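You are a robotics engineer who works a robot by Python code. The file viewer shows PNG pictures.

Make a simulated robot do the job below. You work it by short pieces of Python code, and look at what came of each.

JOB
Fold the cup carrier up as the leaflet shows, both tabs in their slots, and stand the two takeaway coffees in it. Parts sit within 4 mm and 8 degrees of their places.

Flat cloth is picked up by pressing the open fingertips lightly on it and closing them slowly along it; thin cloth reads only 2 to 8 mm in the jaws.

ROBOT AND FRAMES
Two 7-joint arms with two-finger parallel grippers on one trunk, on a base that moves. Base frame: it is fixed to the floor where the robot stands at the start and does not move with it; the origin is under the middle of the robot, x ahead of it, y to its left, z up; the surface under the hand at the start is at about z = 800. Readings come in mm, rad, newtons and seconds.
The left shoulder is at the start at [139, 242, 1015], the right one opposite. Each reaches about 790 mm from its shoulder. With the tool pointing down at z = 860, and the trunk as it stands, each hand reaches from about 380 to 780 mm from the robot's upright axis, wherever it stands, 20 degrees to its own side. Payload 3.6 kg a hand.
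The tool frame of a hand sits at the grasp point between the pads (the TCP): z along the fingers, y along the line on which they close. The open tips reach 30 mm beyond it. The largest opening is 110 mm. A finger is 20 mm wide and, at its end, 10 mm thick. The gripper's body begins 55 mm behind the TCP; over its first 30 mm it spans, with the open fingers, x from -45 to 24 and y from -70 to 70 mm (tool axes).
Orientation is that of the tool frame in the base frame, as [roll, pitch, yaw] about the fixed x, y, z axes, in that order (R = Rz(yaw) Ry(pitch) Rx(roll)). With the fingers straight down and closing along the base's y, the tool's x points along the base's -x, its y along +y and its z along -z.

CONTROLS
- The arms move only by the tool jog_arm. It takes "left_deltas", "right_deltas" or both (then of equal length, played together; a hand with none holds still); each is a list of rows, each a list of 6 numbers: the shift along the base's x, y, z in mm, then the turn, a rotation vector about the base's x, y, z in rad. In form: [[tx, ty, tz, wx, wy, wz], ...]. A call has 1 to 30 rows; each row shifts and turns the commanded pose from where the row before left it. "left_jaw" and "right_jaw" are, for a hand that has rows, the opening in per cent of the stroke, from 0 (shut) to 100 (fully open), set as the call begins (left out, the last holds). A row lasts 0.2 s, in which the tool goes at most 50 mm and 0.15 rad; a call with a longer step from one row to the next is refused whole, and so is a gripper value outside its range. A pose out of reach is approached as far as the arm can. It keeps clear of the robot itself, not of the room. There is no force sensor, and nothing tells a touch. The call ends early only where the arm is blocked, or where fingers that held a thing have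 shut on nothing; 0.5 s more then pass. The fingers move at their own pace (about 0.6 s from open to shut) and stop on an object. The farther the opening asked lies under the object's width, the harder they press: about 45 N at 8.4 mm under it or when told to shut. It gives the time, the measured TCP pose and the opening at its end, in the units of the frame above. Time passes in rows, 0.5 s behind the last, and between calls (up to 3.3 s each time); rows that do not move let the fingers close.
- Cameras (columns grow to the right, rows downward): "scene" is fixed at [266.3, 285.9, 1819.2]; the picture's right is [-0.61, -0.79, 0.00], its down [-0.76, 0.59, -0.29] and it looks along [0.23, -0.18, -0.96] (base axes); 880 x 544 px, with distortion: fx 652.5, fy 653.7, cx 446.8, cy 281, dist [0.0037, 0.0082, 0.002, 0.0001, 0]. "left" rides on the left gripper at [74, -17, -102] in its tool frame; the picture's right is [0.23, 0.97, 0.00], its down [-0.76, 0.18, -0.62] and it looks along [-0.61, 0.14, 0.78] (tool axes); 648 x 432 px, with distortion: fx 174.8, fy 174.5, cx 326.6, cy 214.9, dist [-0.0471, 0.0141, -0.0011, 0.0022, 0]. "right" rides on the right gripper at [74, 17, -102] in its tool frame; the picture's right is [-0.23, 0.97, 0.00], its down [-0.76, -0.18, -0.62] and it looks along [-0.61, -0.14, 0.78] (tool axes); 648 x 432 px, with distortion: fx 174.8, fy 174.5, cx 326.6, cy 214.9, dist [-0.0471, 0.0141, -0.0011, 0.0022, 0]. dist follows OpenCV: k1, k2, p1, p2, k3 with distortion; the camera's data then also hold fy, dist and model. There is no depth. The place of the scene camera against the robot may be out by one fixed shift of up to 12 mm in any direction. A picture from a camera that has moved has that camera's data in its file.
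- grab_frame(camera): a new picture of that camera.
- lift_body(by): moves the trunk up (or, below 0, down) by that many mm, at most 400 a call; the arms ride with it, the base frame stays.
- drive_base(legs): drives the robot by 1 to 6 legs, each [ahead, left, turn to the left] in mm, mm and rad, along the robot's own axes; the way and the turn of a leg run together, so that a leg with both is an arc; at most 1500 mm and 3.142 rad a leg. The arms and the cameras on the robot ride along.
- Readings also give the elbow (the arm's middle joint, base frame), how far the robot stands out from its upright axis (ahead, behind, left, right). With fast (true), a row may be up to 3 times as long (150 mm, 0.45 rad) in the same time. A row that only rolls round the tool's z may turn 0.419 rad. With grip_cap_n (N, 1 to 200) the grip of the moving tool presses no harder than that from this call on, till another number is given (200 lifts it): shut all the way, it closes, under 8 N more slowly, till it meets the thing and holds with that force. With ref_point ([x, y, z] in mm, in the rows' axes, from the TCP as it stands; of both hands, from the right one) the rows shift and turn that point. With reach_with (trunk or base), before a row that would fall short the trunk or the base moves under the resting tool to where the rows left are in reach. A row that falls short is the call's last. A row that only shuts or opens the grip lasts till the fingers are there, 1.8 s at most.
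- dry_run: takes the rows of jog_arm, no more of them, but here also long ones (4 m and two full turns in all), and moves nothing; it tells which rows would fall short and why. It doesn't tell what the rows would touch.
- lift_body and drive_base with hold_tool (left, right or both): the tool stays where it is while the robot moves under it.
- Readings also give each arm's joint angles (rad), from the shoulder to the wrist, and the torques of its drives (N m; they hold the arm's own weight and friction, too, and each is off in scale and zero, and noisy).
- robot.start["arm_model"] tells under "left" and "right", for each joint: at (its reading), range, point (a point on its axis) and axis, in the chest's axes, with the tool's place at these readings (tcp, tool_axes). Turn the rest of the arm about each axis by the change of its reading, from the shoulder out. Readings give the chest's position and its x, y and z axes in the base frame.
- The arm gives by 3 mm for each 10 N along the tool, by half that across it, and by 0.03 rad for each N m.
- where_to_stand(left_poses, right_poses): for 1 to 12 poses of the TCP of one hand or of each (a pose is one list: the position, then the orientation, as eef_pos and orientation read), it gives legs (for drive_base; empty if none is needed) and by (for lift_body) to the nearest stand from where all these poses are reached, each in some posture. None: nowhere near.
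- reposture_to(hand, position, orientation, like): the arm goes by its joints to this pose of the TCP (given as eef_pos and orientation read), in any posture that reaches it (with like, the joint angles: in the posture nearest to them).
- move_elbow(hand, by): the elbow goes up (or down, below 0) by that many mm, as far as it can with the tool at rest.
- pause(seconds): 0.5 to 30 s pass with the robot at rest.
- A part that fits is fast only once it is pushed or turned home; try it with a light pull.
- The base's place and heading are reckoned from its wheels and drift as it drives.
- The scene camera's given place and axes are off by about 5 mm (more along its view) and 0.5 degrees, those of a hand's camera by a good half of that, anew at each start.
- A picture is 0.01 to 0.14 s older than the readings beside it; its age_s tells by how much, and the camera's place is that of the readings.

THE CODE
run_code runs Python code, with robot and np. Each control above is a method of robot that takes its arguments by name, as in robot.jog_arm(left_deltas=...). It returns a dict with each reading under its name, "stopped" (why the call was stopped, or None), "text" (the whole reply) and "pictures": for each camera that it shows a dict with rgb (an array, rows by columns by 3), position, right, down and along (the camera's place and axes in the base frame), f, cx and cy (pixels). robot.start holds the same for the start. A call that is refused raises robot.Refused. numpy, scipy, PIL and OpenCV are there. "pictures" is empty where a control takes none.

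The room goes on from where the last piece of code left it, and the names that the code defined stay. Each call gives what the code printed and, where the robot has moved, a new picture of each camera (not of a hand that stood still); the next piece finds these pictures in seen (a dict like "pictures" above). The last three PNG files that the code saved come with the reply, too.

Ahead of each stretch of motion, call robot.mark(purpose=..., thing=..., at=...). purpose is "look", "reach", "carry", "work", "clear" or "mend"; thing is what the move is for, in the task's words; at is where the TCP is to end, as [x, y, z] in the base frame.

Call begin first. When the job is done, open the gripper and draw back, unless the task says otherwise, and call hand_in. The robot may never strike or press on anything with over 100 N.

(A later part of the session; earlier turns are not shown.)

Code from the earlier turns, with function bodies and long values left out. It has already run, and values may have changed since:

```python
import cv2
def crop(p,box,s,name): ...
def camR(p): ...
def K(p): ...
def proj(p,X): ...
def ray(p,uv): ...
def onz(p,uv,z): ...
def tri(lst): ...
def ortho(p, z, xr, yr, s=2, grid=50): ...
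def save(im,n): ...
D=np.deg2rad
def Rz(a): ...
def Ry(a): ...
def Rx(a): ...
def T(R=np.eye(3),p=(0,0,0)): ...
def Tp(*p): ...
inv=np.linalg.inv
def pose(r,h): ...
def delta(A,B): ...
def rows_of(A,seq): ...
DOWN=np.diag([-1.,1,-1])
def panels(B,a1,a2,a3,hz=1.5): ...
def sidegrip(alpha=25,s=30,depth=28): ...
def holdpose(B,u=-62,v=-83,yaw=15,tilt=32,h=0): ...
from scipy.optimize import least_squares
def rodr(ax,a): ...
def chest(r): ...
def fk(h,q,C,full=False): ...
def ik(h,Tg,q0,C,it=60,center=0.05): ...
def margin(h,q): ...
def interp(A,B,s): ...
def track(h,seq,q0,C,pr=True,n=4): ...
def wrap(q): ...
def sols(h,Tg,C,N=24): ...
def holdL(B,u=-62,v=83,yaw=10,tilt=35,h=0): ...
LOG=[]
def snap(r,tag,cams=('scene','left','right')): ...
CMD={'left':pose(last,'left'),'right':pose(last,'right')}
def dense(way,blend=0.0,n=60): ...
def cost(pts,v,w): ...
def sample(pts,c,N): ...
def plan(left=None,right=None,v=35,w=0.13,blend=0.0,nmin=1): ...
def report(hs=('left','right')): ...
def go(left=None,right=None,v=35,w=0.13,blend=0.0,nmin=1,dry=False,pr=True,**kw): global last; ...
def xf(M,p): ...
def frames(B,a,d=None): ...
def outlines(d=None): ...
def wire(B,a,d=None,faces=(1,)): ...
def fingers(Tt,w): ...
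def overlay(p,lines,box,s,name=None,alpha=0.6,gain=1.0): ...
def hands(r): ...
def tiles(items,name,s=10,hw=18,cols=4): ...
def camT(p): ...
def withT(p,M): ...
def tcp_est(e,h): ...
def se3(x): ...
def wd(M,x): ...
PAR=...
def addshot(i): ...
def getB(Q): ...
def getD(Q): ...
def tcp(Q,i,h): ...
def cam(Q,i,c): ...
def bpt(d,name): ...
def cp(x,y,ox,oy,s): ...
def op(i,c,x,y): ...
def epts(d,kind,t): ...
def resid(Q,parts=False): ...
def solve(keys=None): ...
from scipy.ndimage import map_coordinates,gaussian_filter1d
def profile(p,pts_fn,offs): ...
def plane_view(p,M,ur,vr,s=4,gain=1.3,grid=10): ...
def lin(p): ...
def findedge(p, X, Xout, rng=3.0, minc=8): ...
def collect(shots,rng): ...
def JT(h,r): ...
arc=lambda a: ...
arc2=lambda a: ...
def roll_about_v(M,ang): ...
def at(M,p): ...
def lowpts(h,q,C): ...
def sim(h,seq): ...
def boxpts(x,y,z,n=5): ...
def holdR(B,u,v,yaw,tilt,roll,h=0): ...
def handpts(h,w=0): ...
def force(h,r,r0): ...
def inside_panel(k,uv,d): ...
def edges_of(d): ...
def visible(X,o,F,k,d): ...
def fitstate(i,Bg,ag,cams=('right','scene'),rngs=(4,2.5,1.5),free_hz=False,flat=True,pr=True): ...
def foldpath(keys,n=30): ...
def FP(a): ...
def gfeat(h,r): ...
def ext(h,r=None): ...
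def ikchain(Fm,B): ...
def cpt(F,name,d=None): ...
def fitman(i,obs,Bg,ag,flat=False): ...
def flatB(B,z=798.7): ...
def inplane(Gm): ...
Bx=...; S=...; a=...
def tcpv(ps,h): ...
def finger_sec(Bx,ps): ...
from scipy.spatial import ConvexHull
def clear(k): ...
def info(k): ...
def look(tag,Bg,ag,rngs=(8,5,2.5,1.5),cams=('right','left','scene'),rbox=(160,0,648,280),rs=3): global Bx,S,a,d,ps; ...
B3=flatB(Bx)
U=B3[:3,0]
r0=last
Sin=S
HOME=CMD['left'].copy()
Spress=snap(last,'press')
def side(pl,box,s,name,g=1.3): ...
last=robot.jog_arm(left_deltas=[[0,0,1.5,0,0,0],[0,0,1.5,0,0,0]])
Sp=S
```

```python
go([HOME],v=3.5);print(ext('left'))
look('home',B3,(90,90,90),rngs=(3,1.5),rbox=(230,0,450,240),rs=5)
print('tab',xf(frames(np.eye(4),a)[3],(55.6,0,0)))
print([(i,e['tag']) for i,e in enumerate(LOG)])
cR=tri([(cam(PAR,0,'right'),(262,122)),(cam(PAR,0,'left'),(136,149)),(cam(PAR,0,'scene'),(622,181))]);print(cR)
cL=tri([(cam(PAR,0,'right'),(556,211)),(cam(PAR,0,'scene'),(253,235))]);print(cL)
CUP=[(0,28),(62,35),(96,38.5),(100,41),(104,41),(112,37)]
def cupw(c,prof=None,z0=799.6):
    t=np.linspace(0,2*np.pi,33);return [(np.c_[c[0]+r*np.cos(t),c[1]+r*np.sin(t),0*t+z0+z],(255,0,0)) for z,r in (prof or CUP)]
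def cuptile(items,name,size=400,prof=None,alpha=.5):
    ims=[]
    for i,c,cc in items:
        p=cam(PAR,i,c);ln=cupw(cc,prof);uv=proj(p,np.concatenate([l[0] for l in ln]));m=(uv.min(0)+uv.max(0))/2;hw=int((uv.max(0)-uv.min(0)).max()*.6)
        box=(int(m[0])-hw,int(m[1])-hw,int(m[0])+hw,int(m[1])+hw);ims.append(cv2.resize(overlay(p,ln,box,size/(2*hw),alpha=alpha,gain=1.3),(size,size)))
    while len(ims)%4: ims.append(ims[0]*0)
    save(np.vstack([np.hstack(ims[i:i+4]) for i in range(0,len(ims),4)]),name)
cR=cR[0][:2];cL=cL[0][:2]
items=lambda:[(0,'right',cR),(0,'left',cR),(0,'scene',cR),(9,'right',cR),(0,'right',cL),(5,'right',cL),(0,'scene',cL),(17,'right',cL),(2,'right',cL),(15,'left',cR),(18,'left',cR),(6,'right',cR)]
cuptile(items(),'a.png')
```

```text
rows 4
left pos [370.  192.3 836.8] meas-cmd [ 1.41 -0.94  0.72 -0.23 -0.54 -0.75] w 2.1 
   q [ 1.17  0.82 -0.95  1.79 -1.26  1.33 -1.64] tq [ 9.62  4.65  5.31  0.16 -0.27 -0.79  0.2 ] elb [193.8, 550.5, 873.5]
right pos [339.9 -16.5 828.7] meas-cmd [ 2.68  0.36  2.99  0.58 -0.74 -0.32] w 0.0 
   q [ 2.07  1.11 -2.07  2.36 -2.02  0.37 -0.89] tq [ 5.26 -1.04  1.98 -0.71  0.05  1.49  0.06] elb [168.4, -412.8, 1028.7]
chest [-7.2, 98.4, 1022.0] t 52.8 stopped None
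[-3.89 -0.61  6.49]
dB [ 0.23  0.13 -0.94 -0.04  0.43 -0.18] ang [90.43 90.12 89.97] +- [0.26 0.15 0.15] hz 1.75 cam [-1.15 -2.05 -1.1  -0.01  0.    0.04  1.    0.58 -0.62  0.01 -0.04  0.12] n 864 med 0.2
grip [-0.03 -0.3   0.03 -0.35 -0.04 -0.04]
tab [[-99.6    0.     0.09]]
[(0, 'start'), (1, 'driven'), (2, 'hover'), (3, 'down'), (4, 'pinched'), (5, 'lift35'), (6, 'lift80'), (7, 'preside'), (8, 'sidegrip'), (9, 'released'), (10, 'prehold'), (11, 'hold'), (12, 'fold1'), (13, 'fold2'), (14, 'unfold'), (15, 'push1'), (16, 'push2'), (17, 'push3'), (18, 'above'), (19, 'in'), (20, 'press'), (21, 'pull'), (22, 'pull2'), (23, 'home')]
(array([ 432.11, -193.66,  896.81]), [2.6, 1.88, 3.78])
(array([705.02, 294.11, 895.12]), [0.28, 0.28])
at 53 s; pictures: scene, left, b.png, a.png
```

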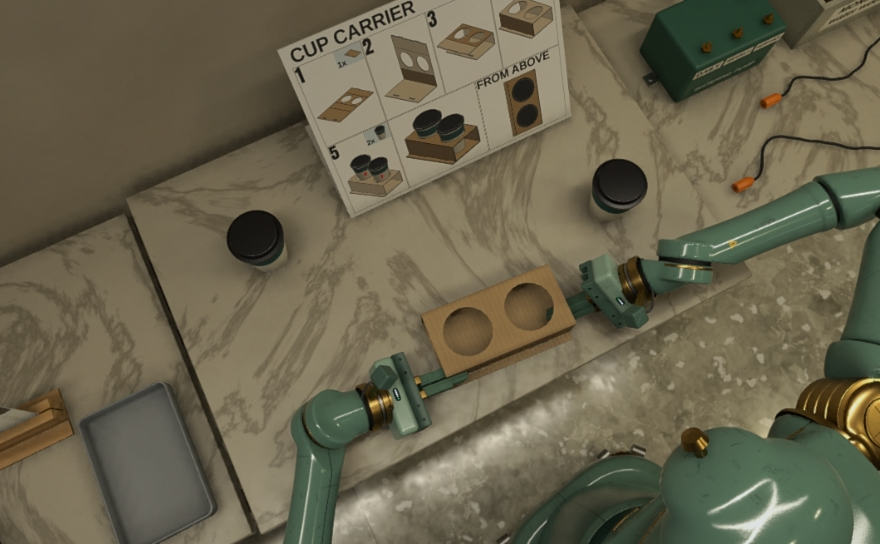

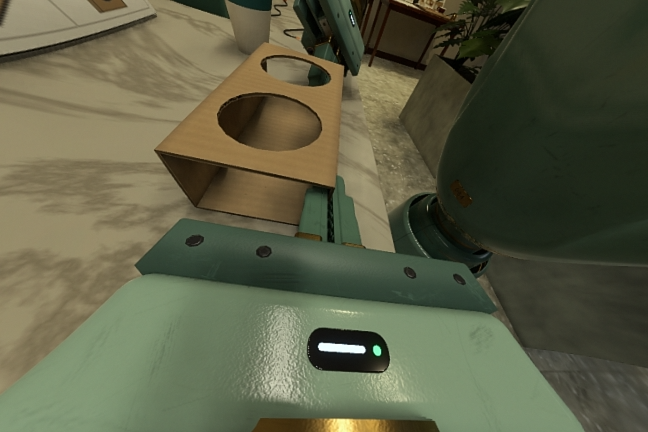

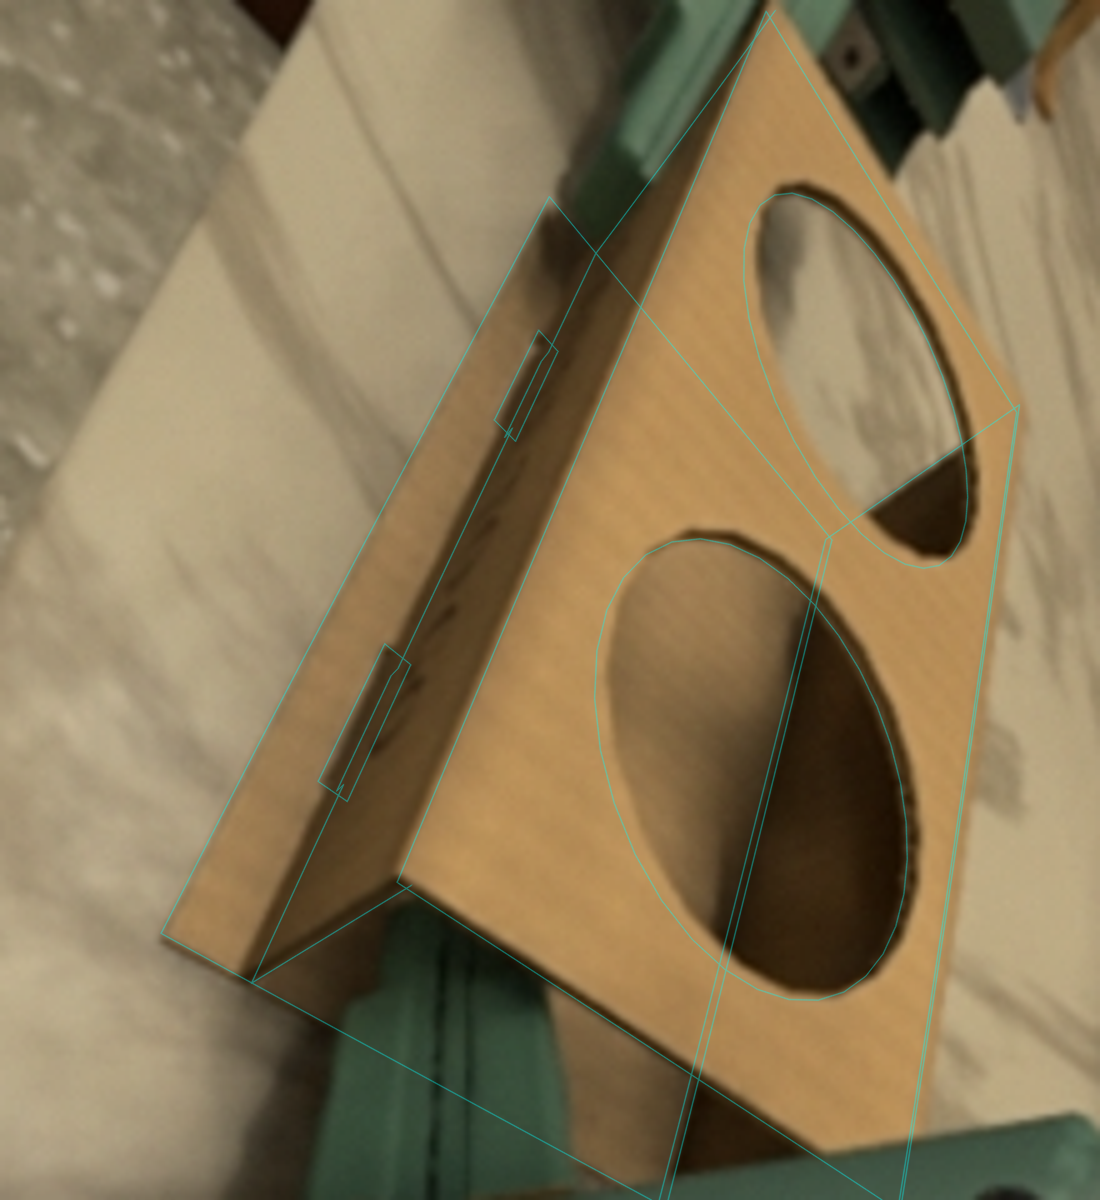

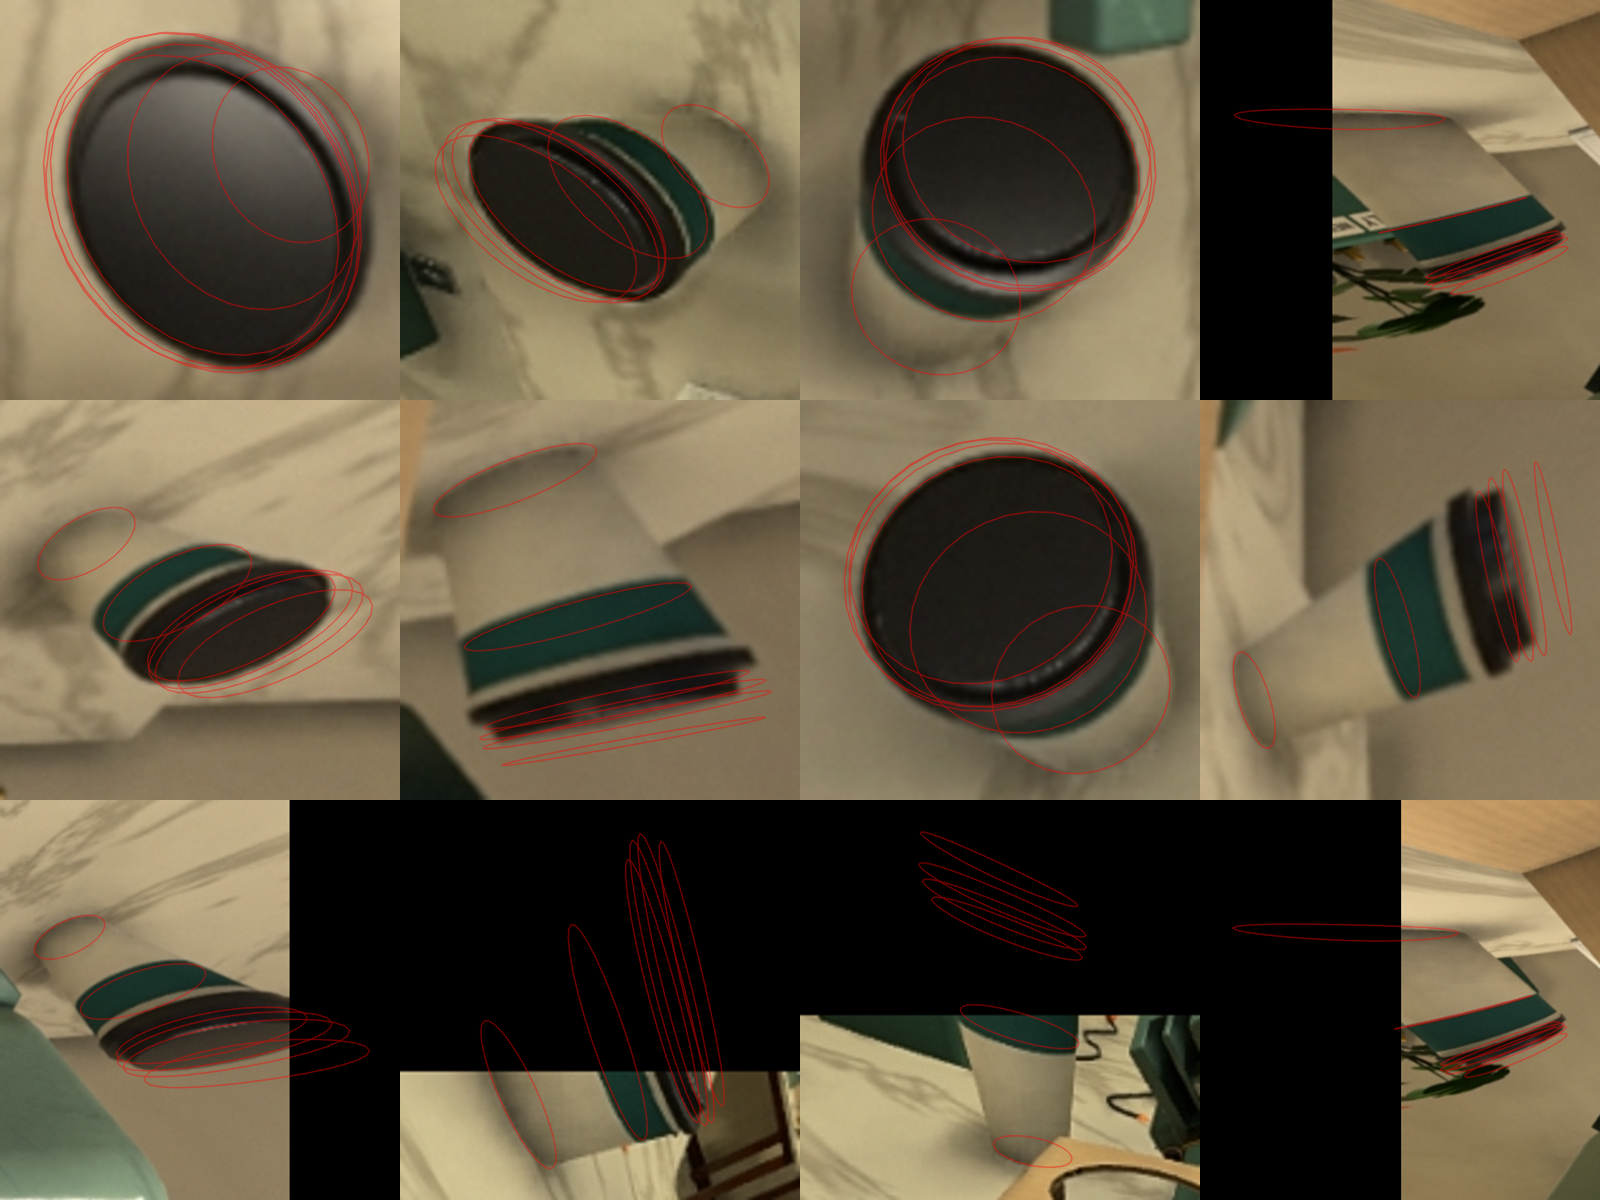

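```python
outL=Tp(0,0,4)@CMD['left']@Tp(0,0,-48)
robot.mark(purpose='clear',thing='cup carrier',at=outL[:3,3].tolist())
last=robot.jog_arm(left_deltas=[[0,0,0.8,0,0,0],[0,0,1.4,0,0,0]],left_jaw=15);CMD['left']=Tp(0,0,2.2)@CMD['left'];report(('left',))
look('open',B3,(90,90,90),rngs=(3,1.5),rbox=(230,0,450,240),rs=5)
print('tab',xf(frames(np.eye(4),a)[3],(55.6,0,0)))
CUP=[(0,28),(62,36),(82.5,38.7),(88.5,42.3),(99,37)]
cuptile(items()[:8],'a.png')
```

```text
left pos [371.1 193.9 835.9] meas-cmd [ 2.51  0.66 -2.38  0.16 -0.2  -0.17] w 15.9 
   q [ 1.17  0.83 -0.95  1.79 -1.26  1.33 -1.62] tq [11.46  2.7   6.42  2.7   0.72 -0.02 -0.02] elb [195.5, 552.6, 871.9]
chest [-7.4, 98.6, 1022.0] t 54.3 stopped None
dB [ 0.17  0.23 -0.56  0.02  0.32 -0.17] ang [90.31 90.13 89.96] +- [0.27 0.15 0.15] hz 1.75 cam [-1.26 -1.97 -0.74  0.   -0.04  0.    0.73 -0.48 -0.61 -0.04 -0.01  0.13] n 865 med 0.2
grip [ 1.14  0.53  1.39 -0.89  0.44  0.13]
tab [[-99.61   0.     0.29]]
at 54 s; pictures: scene, left, b.png, a.png
```

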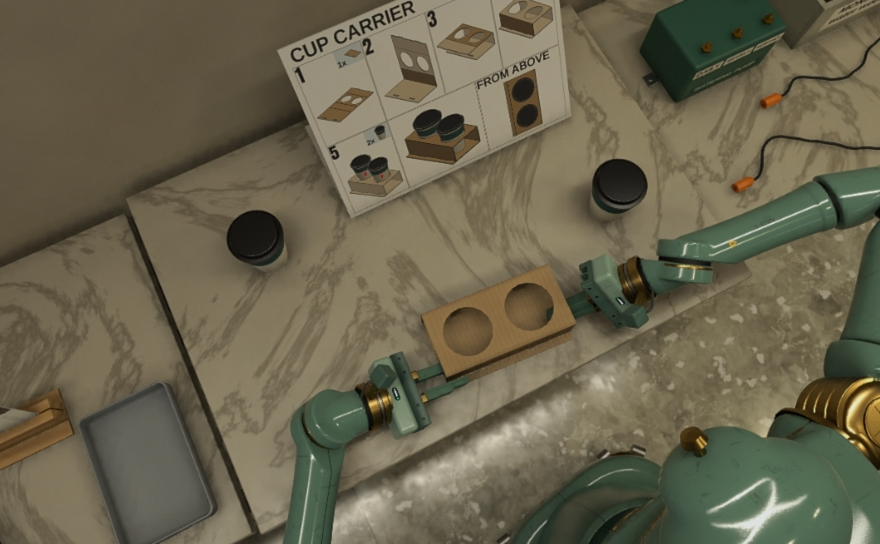

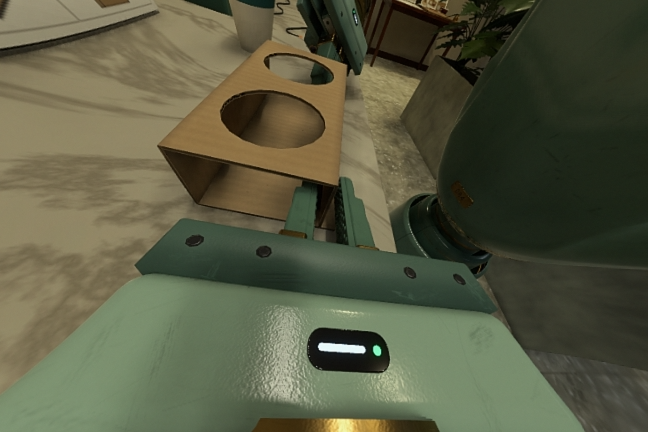

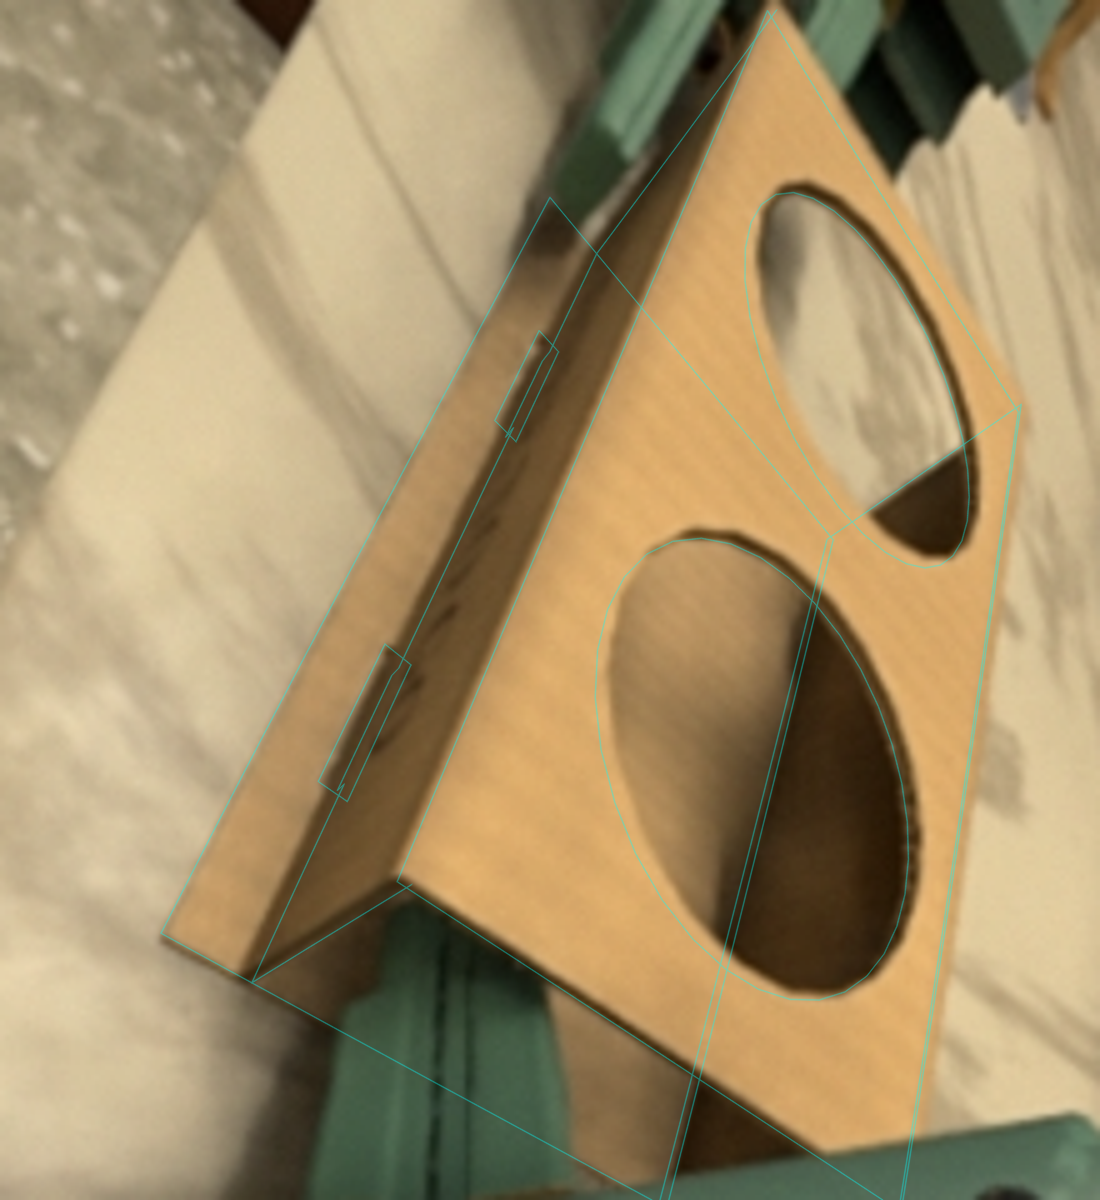

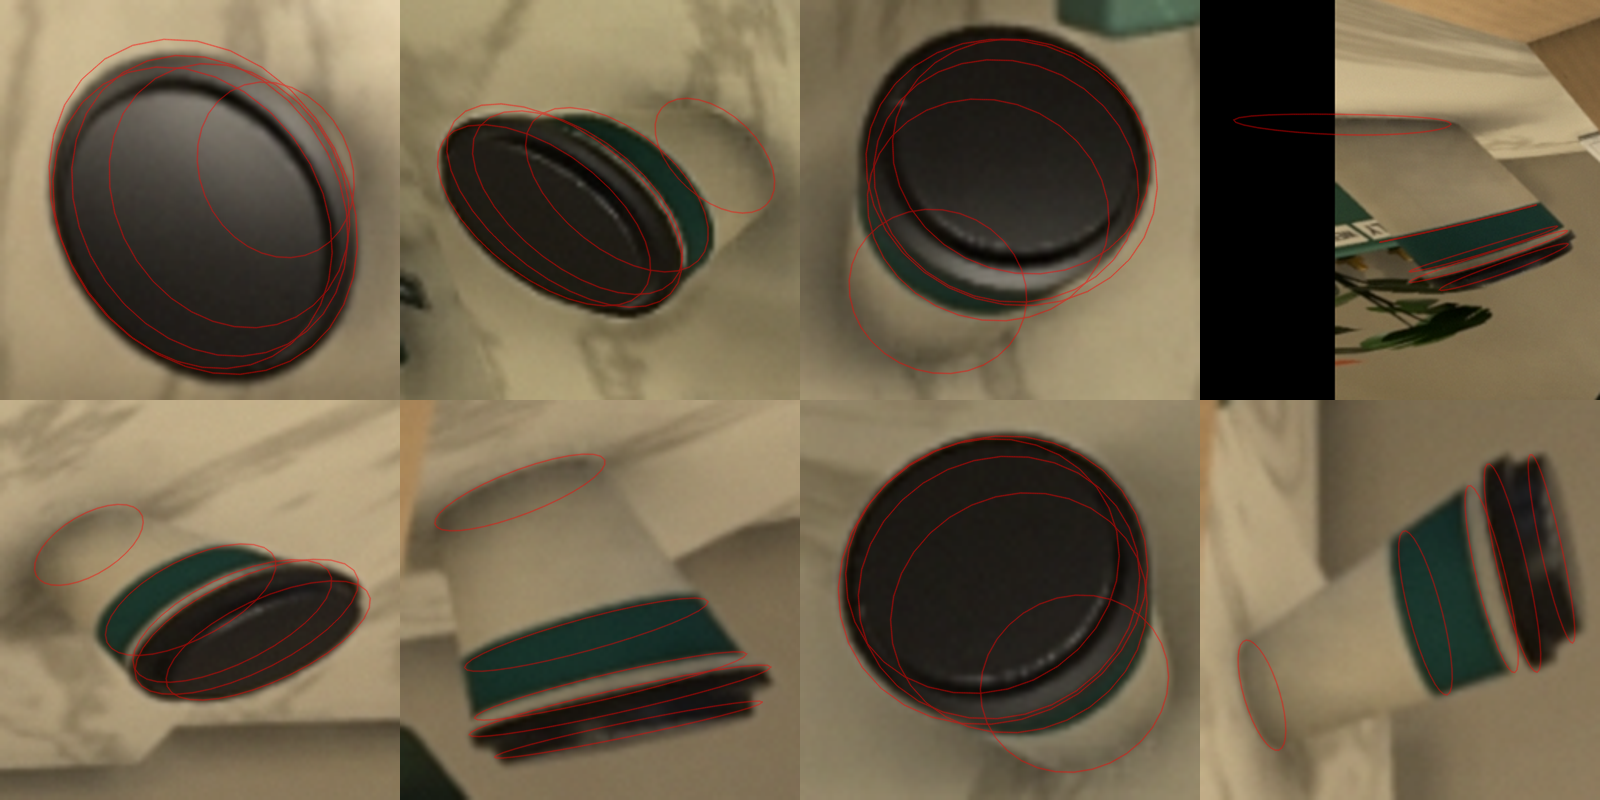

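```python
B3=flatB(Bx,798.9);U=B3[:3,0];V=B3[:3,1]
cR=np.array([434.5,-193.3]);cL=np.array([704.5,293.]);ZT=799.8
def cupgripL(c,z,yaw,tilt=45):
    t=D(tilt);zz=np.array([np.sin(t),0,-np.cos(t)]);x=np.array([np.cos(t),0,np.sin(t)]);R=Rz(D(yaw))@np.c_[x,np.cross(zz,x),zz]
    return T(R,np.r_[c[:2],z+90]-10*R[:,2])
def cupgripR(c,z,xang=105): return T(Rz(D(xang-180))@DOWN,np.r_[c[:2],z+90+8])
hL=xf(B3,(-49.9,50,3))[0];hR=xf(B3,(-49.9,-50,3))[0];print(hL,hR)
CMD['left']=Tp(1.5,0.4,-2.2)@CMD['left'];CMD['right']=Tp(1.3,-0.2,-1.8)@CMD['right']
outL=CMD['left']@Tp(0,0,-48)
gL=cupgripL(cL,ZT,-12);preL=gL@Tp(0,0,-70)
midL=T(interp(outL,preL,.5)[:3,:3],(490,300,925))
pL=cupgripL(hL,ZT+2.5,-40)
upR=Tp(0,0,7)@CMD['right'];outR=Tp(*(-V*12+U*3))@upR@Tp(0,0,-42)
gR=cupgripR(cR,ZT);preR=Tp(0,0,70)@gR
midR=T(interp(outR,preR,.45)[:3,:3],(335,-125,965))
pR=cupgripR(hR,ZT+2.5,95)
go([outL,midL,preL,gL,Tp(0,0,80)@gL,Tp(0,0,75)@pL,pL],dry=True)
go(right=[upR,outR,midR,preR,gR,Tp(0,0,80)@gR,Tp(0,0,75)@pR,pR],dry=True)
sim('left',[outL,midL,preL,gL,Tp(0,0,80)@gL,Tp(0,0,75)@pL,pL]);sim('right',[upR,outR,midR,preR,gR,Tp(0,0,80)@gR,Tp(0,0,75)@pR,pR])
def gaps(h,M,w):
    b,f=handpts(h,w);X=xf(M,np.r_[b,f]);Y=xf(inv(B3),X)
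    dc=lambda c:np.linalg.norm(np.c_[np.maximum(np.hypot(*(X[:,:2]-c).T)-43,0),np.maximum(X[:,2]-900,0)],axis=1).min()
    return np.round([X[:,2].min()-800,np.linalg.norm(np.maximum(np.abs(Y-[-50,0,29])-[52,105,29],0),axis=1).min(),dc(cL),dc(cR)])
for h,wy in(('left',[outL,midL,preL]),('right',[outR,midR,preR])):
    print(h,[gaps(h,M,110).tolist() for M in dense(wy,.45,5)])
```

```text
[403.59 127.05 801.9 ] [377.    30.65 801.9 ]
32 every row is in reach
25 every row is in reach
[ 1.2   0.9  -0.92  1.73 -1.22  1.45 -1.72] {'a6': array([ 0.05,  0.76, -0.65]), 'housing': 819, 'body': 826, 'cam': 937, 'elb': array([185., 569., 890.]), 'wr': array([427., 412., 912.])}
[ 1.45  1.04 -0.94  1.82 -1.6   1.06 -0.65] {'a6': array([ 0.2 ,  0.95, -0.25]), 'housing': 955, 'body': 914, 'cam': 1025, 'elb': array([180., 597., 952.]), 'wr': array([ 414.,  442., 1025.])}
[ 1.93  0.61 -1.38  1.32 -2.35  1.27  0.21] {'a6': array([-0.05,  0.88,  0.48]), 'housing': 1047, 'body': 953, 'cam': 1062, 'elb': array([ 284.,  495., 1026.]), 'wr': array([ 518.,  333., 1081.])}
[ 1.93  0.45 -1.56  1.   -2.15  1.01  0.18] {'a6': array([-0.06,  0.88,  0.47]), 'housing': 996, 'body': 904, 'cam': 1012, 'elb': array([ 306.,  448., 1023.]), 'wr': array([ 566.,  322., 1031.])}
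[ 2.09  0.42 -1.6   0.93 -2.04  1.13  0.07] {'a6': array([-0.12,  0.91,  0.4 ]), 'housing': 1073, 'body': 984, 'cam': 1092, 'elb': array([ 304.,  438., 1069.]), 'wr': array([ 566.,  322., 1111.])}
[ 2.22  0.65 -1.56  2.21 -2.27  1.3   0.66] {'a6': array([0.46, 0.51, 0.73]), 'housing': 1089, 'body': 981, 'cam': 1090, 'elb': array([ 265.,  506., 1097.]), 'wr': array([ 295.,  218., 1109.])}
[ 2.12  0.65 -1.73  2.26 -2.49  1.19  0.82] {'a6': array([0.45, 0.39, 0.8 ]), 'housing': 1020, 'body': 906, 'cam': 1015, 'elb': array([ 273.,  505., 1067.]), 'wr': array([ 295.,  218., 1034.])}
[ 1.83  1.15 -1.78  2.36 -1.96  0.53 -1.06] {'a6': array([ 0.64, -0.73,  0.23]), 'housing': 898, 'body': 810, 'cam': 921, 'elb': array([ 161., -417.,  998.]), 'wr': array([ 284., -161.,  943.])}
[ 1.78  1.34 -1.63  2.4  -1.66  0.63 -1.4 ] {'a6': array([ 0.51, -0.86, -0.01]), 'housing': 917, 'body': 835, 'cam': 946, 'elb': array([ 107., -441., 1002.]), 'wr': array([ 272., -205.,  967.])}
[ 2.13  1.26 -1.39  2.24 -1.67  1.56 -1.44] {'a6': array([ 0.38, -0.9 ,  0.2 ]), 'housing': 1085, 'body': 981, 'cam': 1070, 'elb': array([ 127., -432., 1048.]), 'wr': array([ 295., -210., 1130.])}
[ 2.31  0.89 -1.68  1.65 -2.07  2.18 -1.83] {'a6': array([-0.  , -0.87,  0.5 ]), 'housing': 1125, 'body': 1023, 'cam': 1056, 'elb': array([ 212., -368., 1098.]), 'wr': array([ 434., -193., 1158.])}
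[ 2.15  0.93 -1.67  1.73 -2.08  2.01 -1.71] {'a6': array([ 0.11, -0.86,  0.5 ]), 'housing': 1055, 'body': 953, 'cam': 986, 'elb': array([ 213., -378., 1063.]), 'wr': array([ 434., -193., 1088.])}
[ 2.34  0.88 -1.7   1.63 -2.06  2.2  -1.85] {'a6': array([-0.02, -0.87,  0.5 ]), 'housing': 1135, 'body': 1033, 'cam': 1066, 'elb': array([ 211., -366., 1105.]), 'wr': array([ 434., -193., 1168.])}
[ 2.24  0.41 -1.5   1.74 -1.96  2.12 -1.03] {'a6': array([ 0.51, -0.7 ,  0.5 ]), 'housing': 1132, 'body': 1030, 'cam': 1063, 'elb': array([ 291., -241., 1115.]), 'wr': array([ 377.,   31., 1165.])}
[ 2.12  0.43 -1.58  1.83 -2.    1.95 -0.9 ] {'a6': array([ 0.6 , -0.63,  0.5 ]), 'housing': 1057, 'body': 955, 'cam': 988, 'elb': array([ 299., -248., 1077.]), 'wr': array([ 377.,   31., 1090.])}
left [[27.0, 15.0, 198.0, 341.0], [38.0, 25.0, 187.0, 357.0], [48.0, 37.0, 176.0, 373.0], [56.0, 41.0, 165.0, 381.0], [65.0, 49.0, 150.0, 382.0], [78.0, 65.0, 124.0, 382.0], [88.0, 81.0, 96.0, 384.0], [97.0, 93.0, 71.0, 389.0], [103.0, 113.0, 51.0, 398.0], [106.0, 132.0, 43.0, 405.0], [110.0, 149.0, 35.0, 414.0], [114.0, 169.0, 25.0, 421.0], [118.0, 185.0, 19.0, 429.0]]
right [[-10.0, 10.0, 409.0, 58.0], [6.0, 22.0, 413.0, 56.0], [22.0, 37.0, 417.0, 55.0], [39.0, 52.0, 422.0, 58.0], [55.0, 67.0, 427.0, 67.0], [80.0, 90.0, 436.0, 78.0], [99.0, 108.0, 442.0, 65.0], [113.0, 119.0, 446.0, 52.0], [122.0, 129.0, 449.0, 41.0], [126.0, 137.0, 451.0, 36.0], [130.0, 146.0, 454.0, 34.0], [134.0, 156.0, 459.0, 36.0], [138.0, 168.0, 457.0, 38.0]]
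at 54 s; pictures: scene
```

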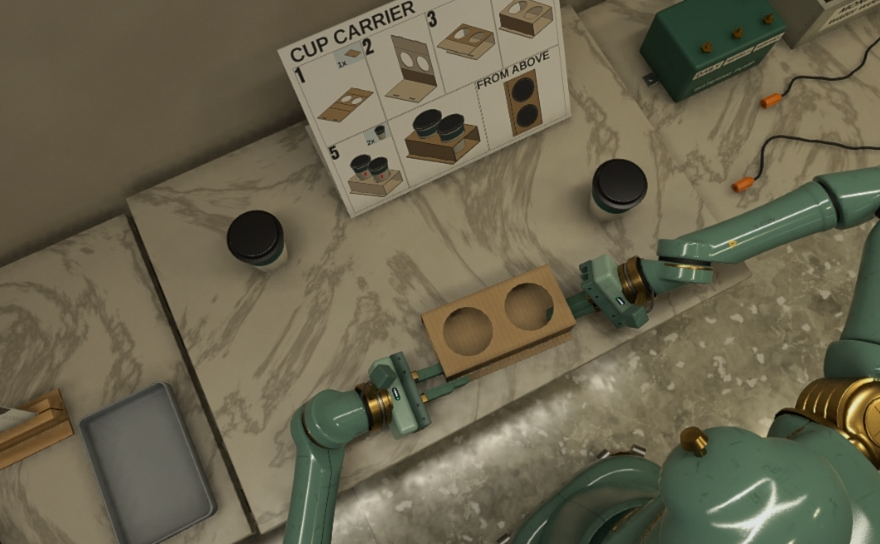

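```python
upR=Tp(0,0,6)@CMD['right'];outR=Tp(*(-V*12+U*3))@upR@Tp(0,0,-42)
out2R=interp(outR,midR,.3);out2L=interp(outL,midL,.2)
robot.mark(purpose='clear',thing='cup carrier',at=out2L[:3,3].tolist())
sR=[upR]+[interp(upR,outR,s) for s in(.15,.4,.7,1)]+[interp(outR,out2R,s) for s in(.5,1)]
sL=[interp(CMD['left'],outL,s) for s in(.08,.24,.46,.72,1)]+[interp(outL,out2L,s) for s in(.5,1)]
last=robot.jog_arm(left_deltas=rows_of(CMD['left'],sL),right_deltas=rows_of(CMD['right'],sR));CMD['left']=sL[-1];CMD['right']=sR[-1];report()
Sout=snap(last,'out')
if not last['stopped']:
    robot.mark(purpose='reach',thing='takeaway coffee',at=gL[:3,3].tolist())
    go([midL,preL],[midR,preR],blend=.45,v=30,left_jaw=100,right_jaw=100)
    S=snap(last,'precup');n=len(LOG)-1
    CUP=[(0,28),(62,36),(88.5,42.3),(100,37)]
    cuptile([(n,'left',cL),(n,'right',cR),(n,'scene',cL),(n-1,'left',cR)],'a.png')
    Bx,a,d,ps=fitstate(n-1,B3,(90,90,90),cams=('right','left','scene'),rngs=(4,2,1.5))
    overlay(ps['right'],wire(Bx,a,d),(230,60,450,260),5,'b.png',alpha=.2,gain=1.3)
```

```text
left pos [404.7 251.8 866.4] meas-cmd [ 1.42  1.67  0.3  -0.04 -0.2   0.  ] w 15.9 
   q [ 1.2   0.95 -0.88  1.76 -1.23  1.34 -1.54] tq [11.35  3.79  6.74  2.37  0.7  -0.08  0.  ] elb [177.7, 581.2, 899.7]
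right pos [329.4 -80.  887. ] meas-cmd [ 0.59  0.33 -0.72 -0.01 -0.15 -0.07] w 1.1 
   q [ 2.36  1.33 -2.04  2.4  -1.57  0.77 -1.36] tq [ 9.02 -2.57  7.66 -2.85 -0.13 -0.77 -0.06] elb [107.4, -441.3, 1044.8]
chest [-5.7, 97.9, 1021.0] t 56.9 stopped None
rows 14
left pos [649.6 305.  946.8] meas-cmd [ 0.43  0.24  0.43  0.35 -0.05 -0.14] w 109.6 
   q [ 1.86  0.6  -1.25  1.33 -2.46  1.36  0.15] tq [16.44  0.23  6.63  1.34 -0.41 -0.7   0.05] elb [287.2, 491.1, 1009.3]
right pos [ 435.5 -192.3  969. ] meas-cmd [ 1.    1.    1.2  -0.05  0.2  -0.09] w 110.0 
   q [ 2.62  0.82 -2.11  1.65 -1.72  1.89 -1.74] tq [16.56 -2.94  7.94 -5.51 -0.23  0.03  0.  ] elb [195.4, -354.9, 1151.1]
chest [-5.3, 98.5, 1019.4] t 60.0 stopped None
dB [-0.07 -2.72 -0.56  0.    0.09  0.02] ang [90.51 89.8  89.95] +- [0.17 0.15 0.16] hz 1.75 cam [-1.14 -1.68  0.29  0.04 -0.07 -0.02  0.57 -0.08 -0.28  0.09 -0.02  0.03] n 1018 med 0.19
at 60 s; pictures: scene, right, left, a.png, b.png
```

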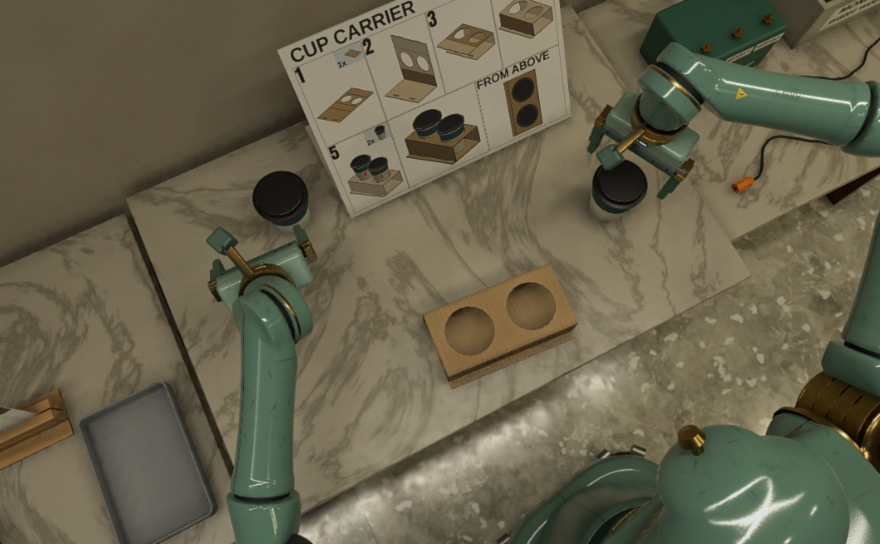

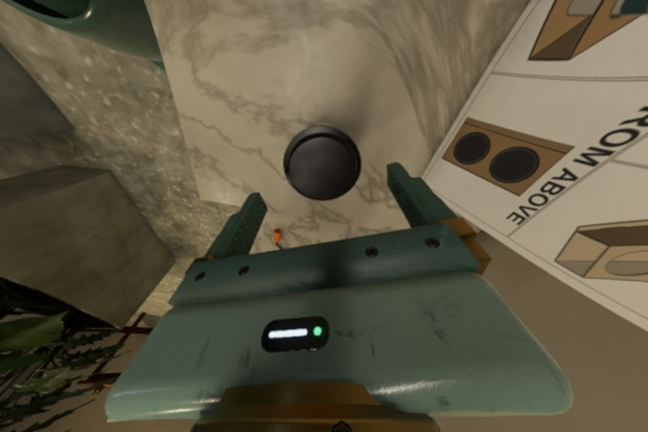

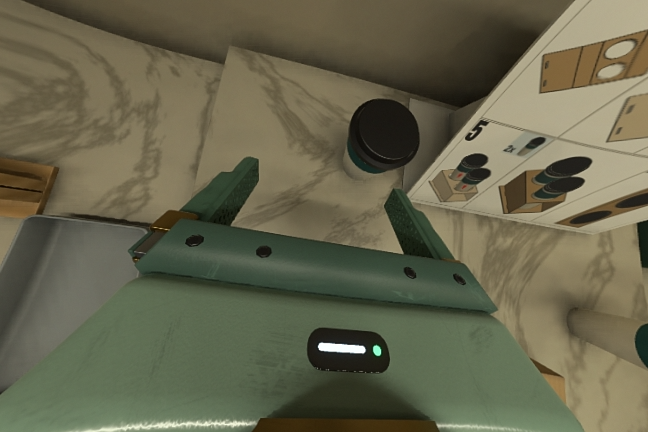

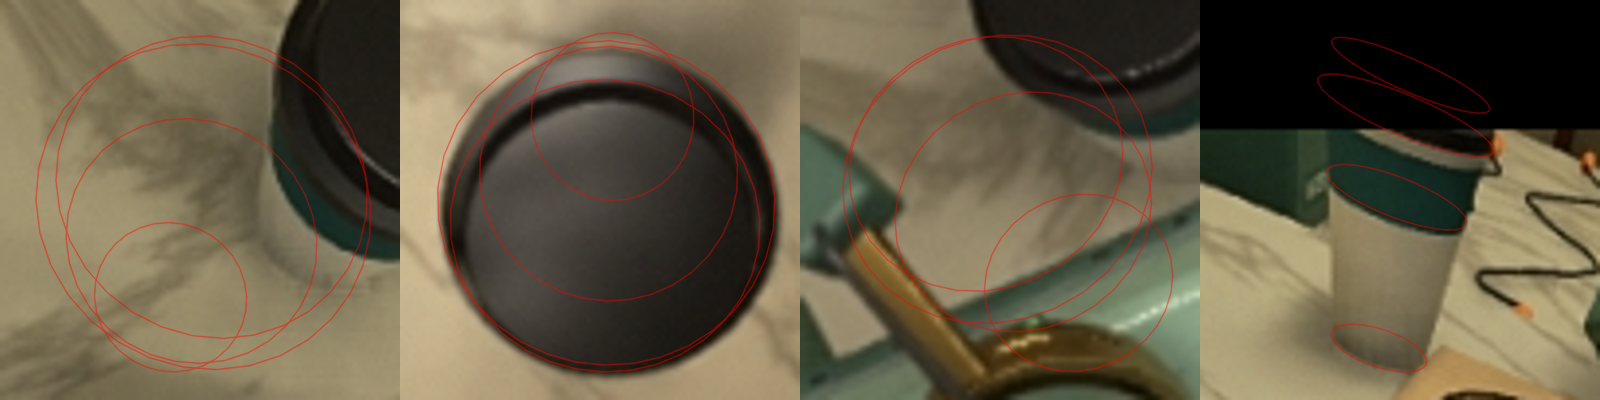

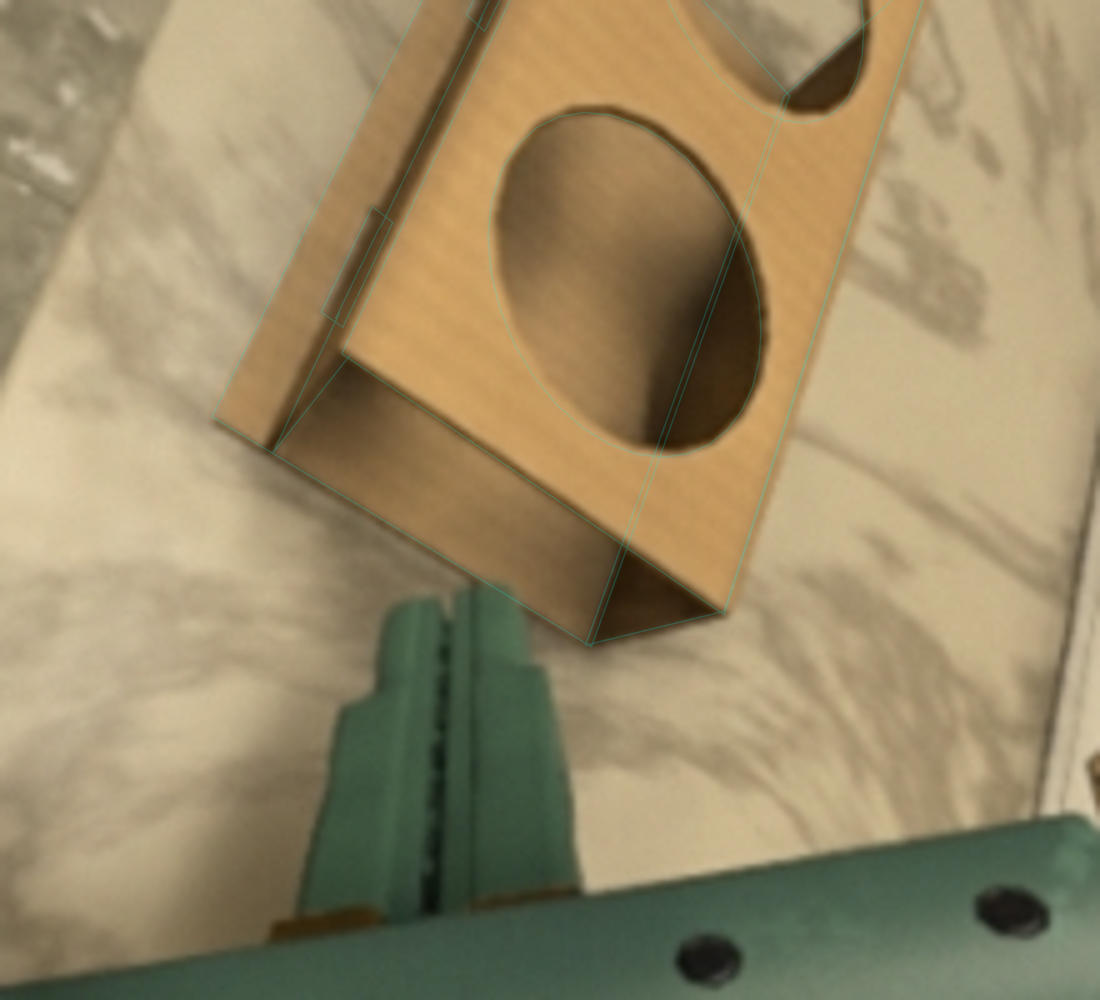

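```python
side([LOG[n-2]['pics']['scene'],LOG[n-1]['pics']['scene'],S['scene']],(200,130,380,310),3,'b.png')
def fitcup(i,c,c0,z0=799.6,pr=True,p=None,freez=False):
    p=p or cam(PAR,i,c);t=np.linspace(0,2*np.pi,90,endpoint=False);gray=(p['rgb']/255.).mean(2)**1.5
    def hull(x):
        X=np.concatenate([np.c_[x[0]+r*np.cos(t),x[1]+r*np.sin(t),0*t+z0+z+x[2]] for z,r in((88.3,42.3),(91.5,42.3),(100,37.5))]);uv=proj(p,X);v=ConvexHull(uv).vertices;return uv,v
    x=np.r_[c0[:2],0.]
    for rng in(7,3,1.5):
        uv,v=hull(x);P_=uv[v];tg=np.roll(P_,-1,0)-np.roll(P_,1,0);nn=np.c_[tg[:,1],-tg[:,0]];nn/=np.linalg.norm(nn,axis=1,keepdims=True)
        o=np.arange(-rng-2.5,rng+2.51,.25);Uu=P_[:,None]+nn[:,None]*o[None,:,None];pf=map_coordinates(gray,[Uu[...,1],Uu[...,0]],order=1,mode='nearest')
        g=gaussian_filter1d(pf,2.5,axis=1,order=1);j=g[:,10:-10].argmax(1)+10;k=np.arange(len(j));ok=(pf[k,j+9]>2.0*pf[k,j-9])&(pf[k,j+9]>.12);tgt=P_+nn*o[j][:,None]
        r=least_squares(lambda x:np.r_[((hull(x)[0][v]-tgt)*nn).sum(1)[ok],x[2]*(.3 if freez else 30)],x,loss='cauchy',f_scale=.7);x=r.x
    if pr: print(i,c,x,'n',ok.sum(),'med',np.median(np.abs(r.fun)).round(2))
    return x
c0=tri([(cam(PAR,n,'left'),(386,129)),(cam(PAR,n,'scene'),(279,195))]);print(c0)
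xs=fitcup(n,'scene',c0[0]);xl=fitcup(n,'left',c0[0]);fitcup(n,'left',c0[0],freez=True)
fitcup(0,'scene',cL);xr=fitcup(n,'right',cR);fitcup(n,'right',cR,freez=True);fitcup(n,'scene',cR)
cL2=xl[:2];cR=xr[:2]
cuptile([(n,'left',cL2),(n,'right',cR),(n,'scene',cL2),(n-1,'left',cR)],'a.png')
print('leaflet BL',tri([(cam(PAR,n,'left'),(407,197)),(cam(PAR,n,'scene'),(352,217.5))]))
print('leaflet TL',tri([(cam(PAR,7,'left'),(478,250)),(cam(PAR,n,'scene'),(277,50))]))
crop(S['left'],(300,40,560,240),5,'c.png')
```

```text
(array([734.77, 229.11, 900.72]), [2.53, 2.53])
26 scene [732.19 233.66  -0.  ] n 81 med 0.28
26 left [734.13 233.27  -0.  ] n 78 med 0.47
26 left [734.9  232.58  -0.97] n 77 med 0.28
0 scene [703.72 293.18  -0.  ] n 89 med 0.33
26 right [ 435.52 -195.19   -0.  ] n 84 med 0.24
26 right [ 435.49 -195.36   -0.41] n 84 med 0.01
26 scene [ 436.01 -193.76   -0.  ] n 70 med 0.26
leaflet BL (array([677.79, 149.5 , 806.95]), [3.15, 3.15])
leaflet TL (array([ 821.28,  125.77, 1064.5 ]), [0.03, 0.03])
at 60 s; pictures: b.png, a.png, c.png
```

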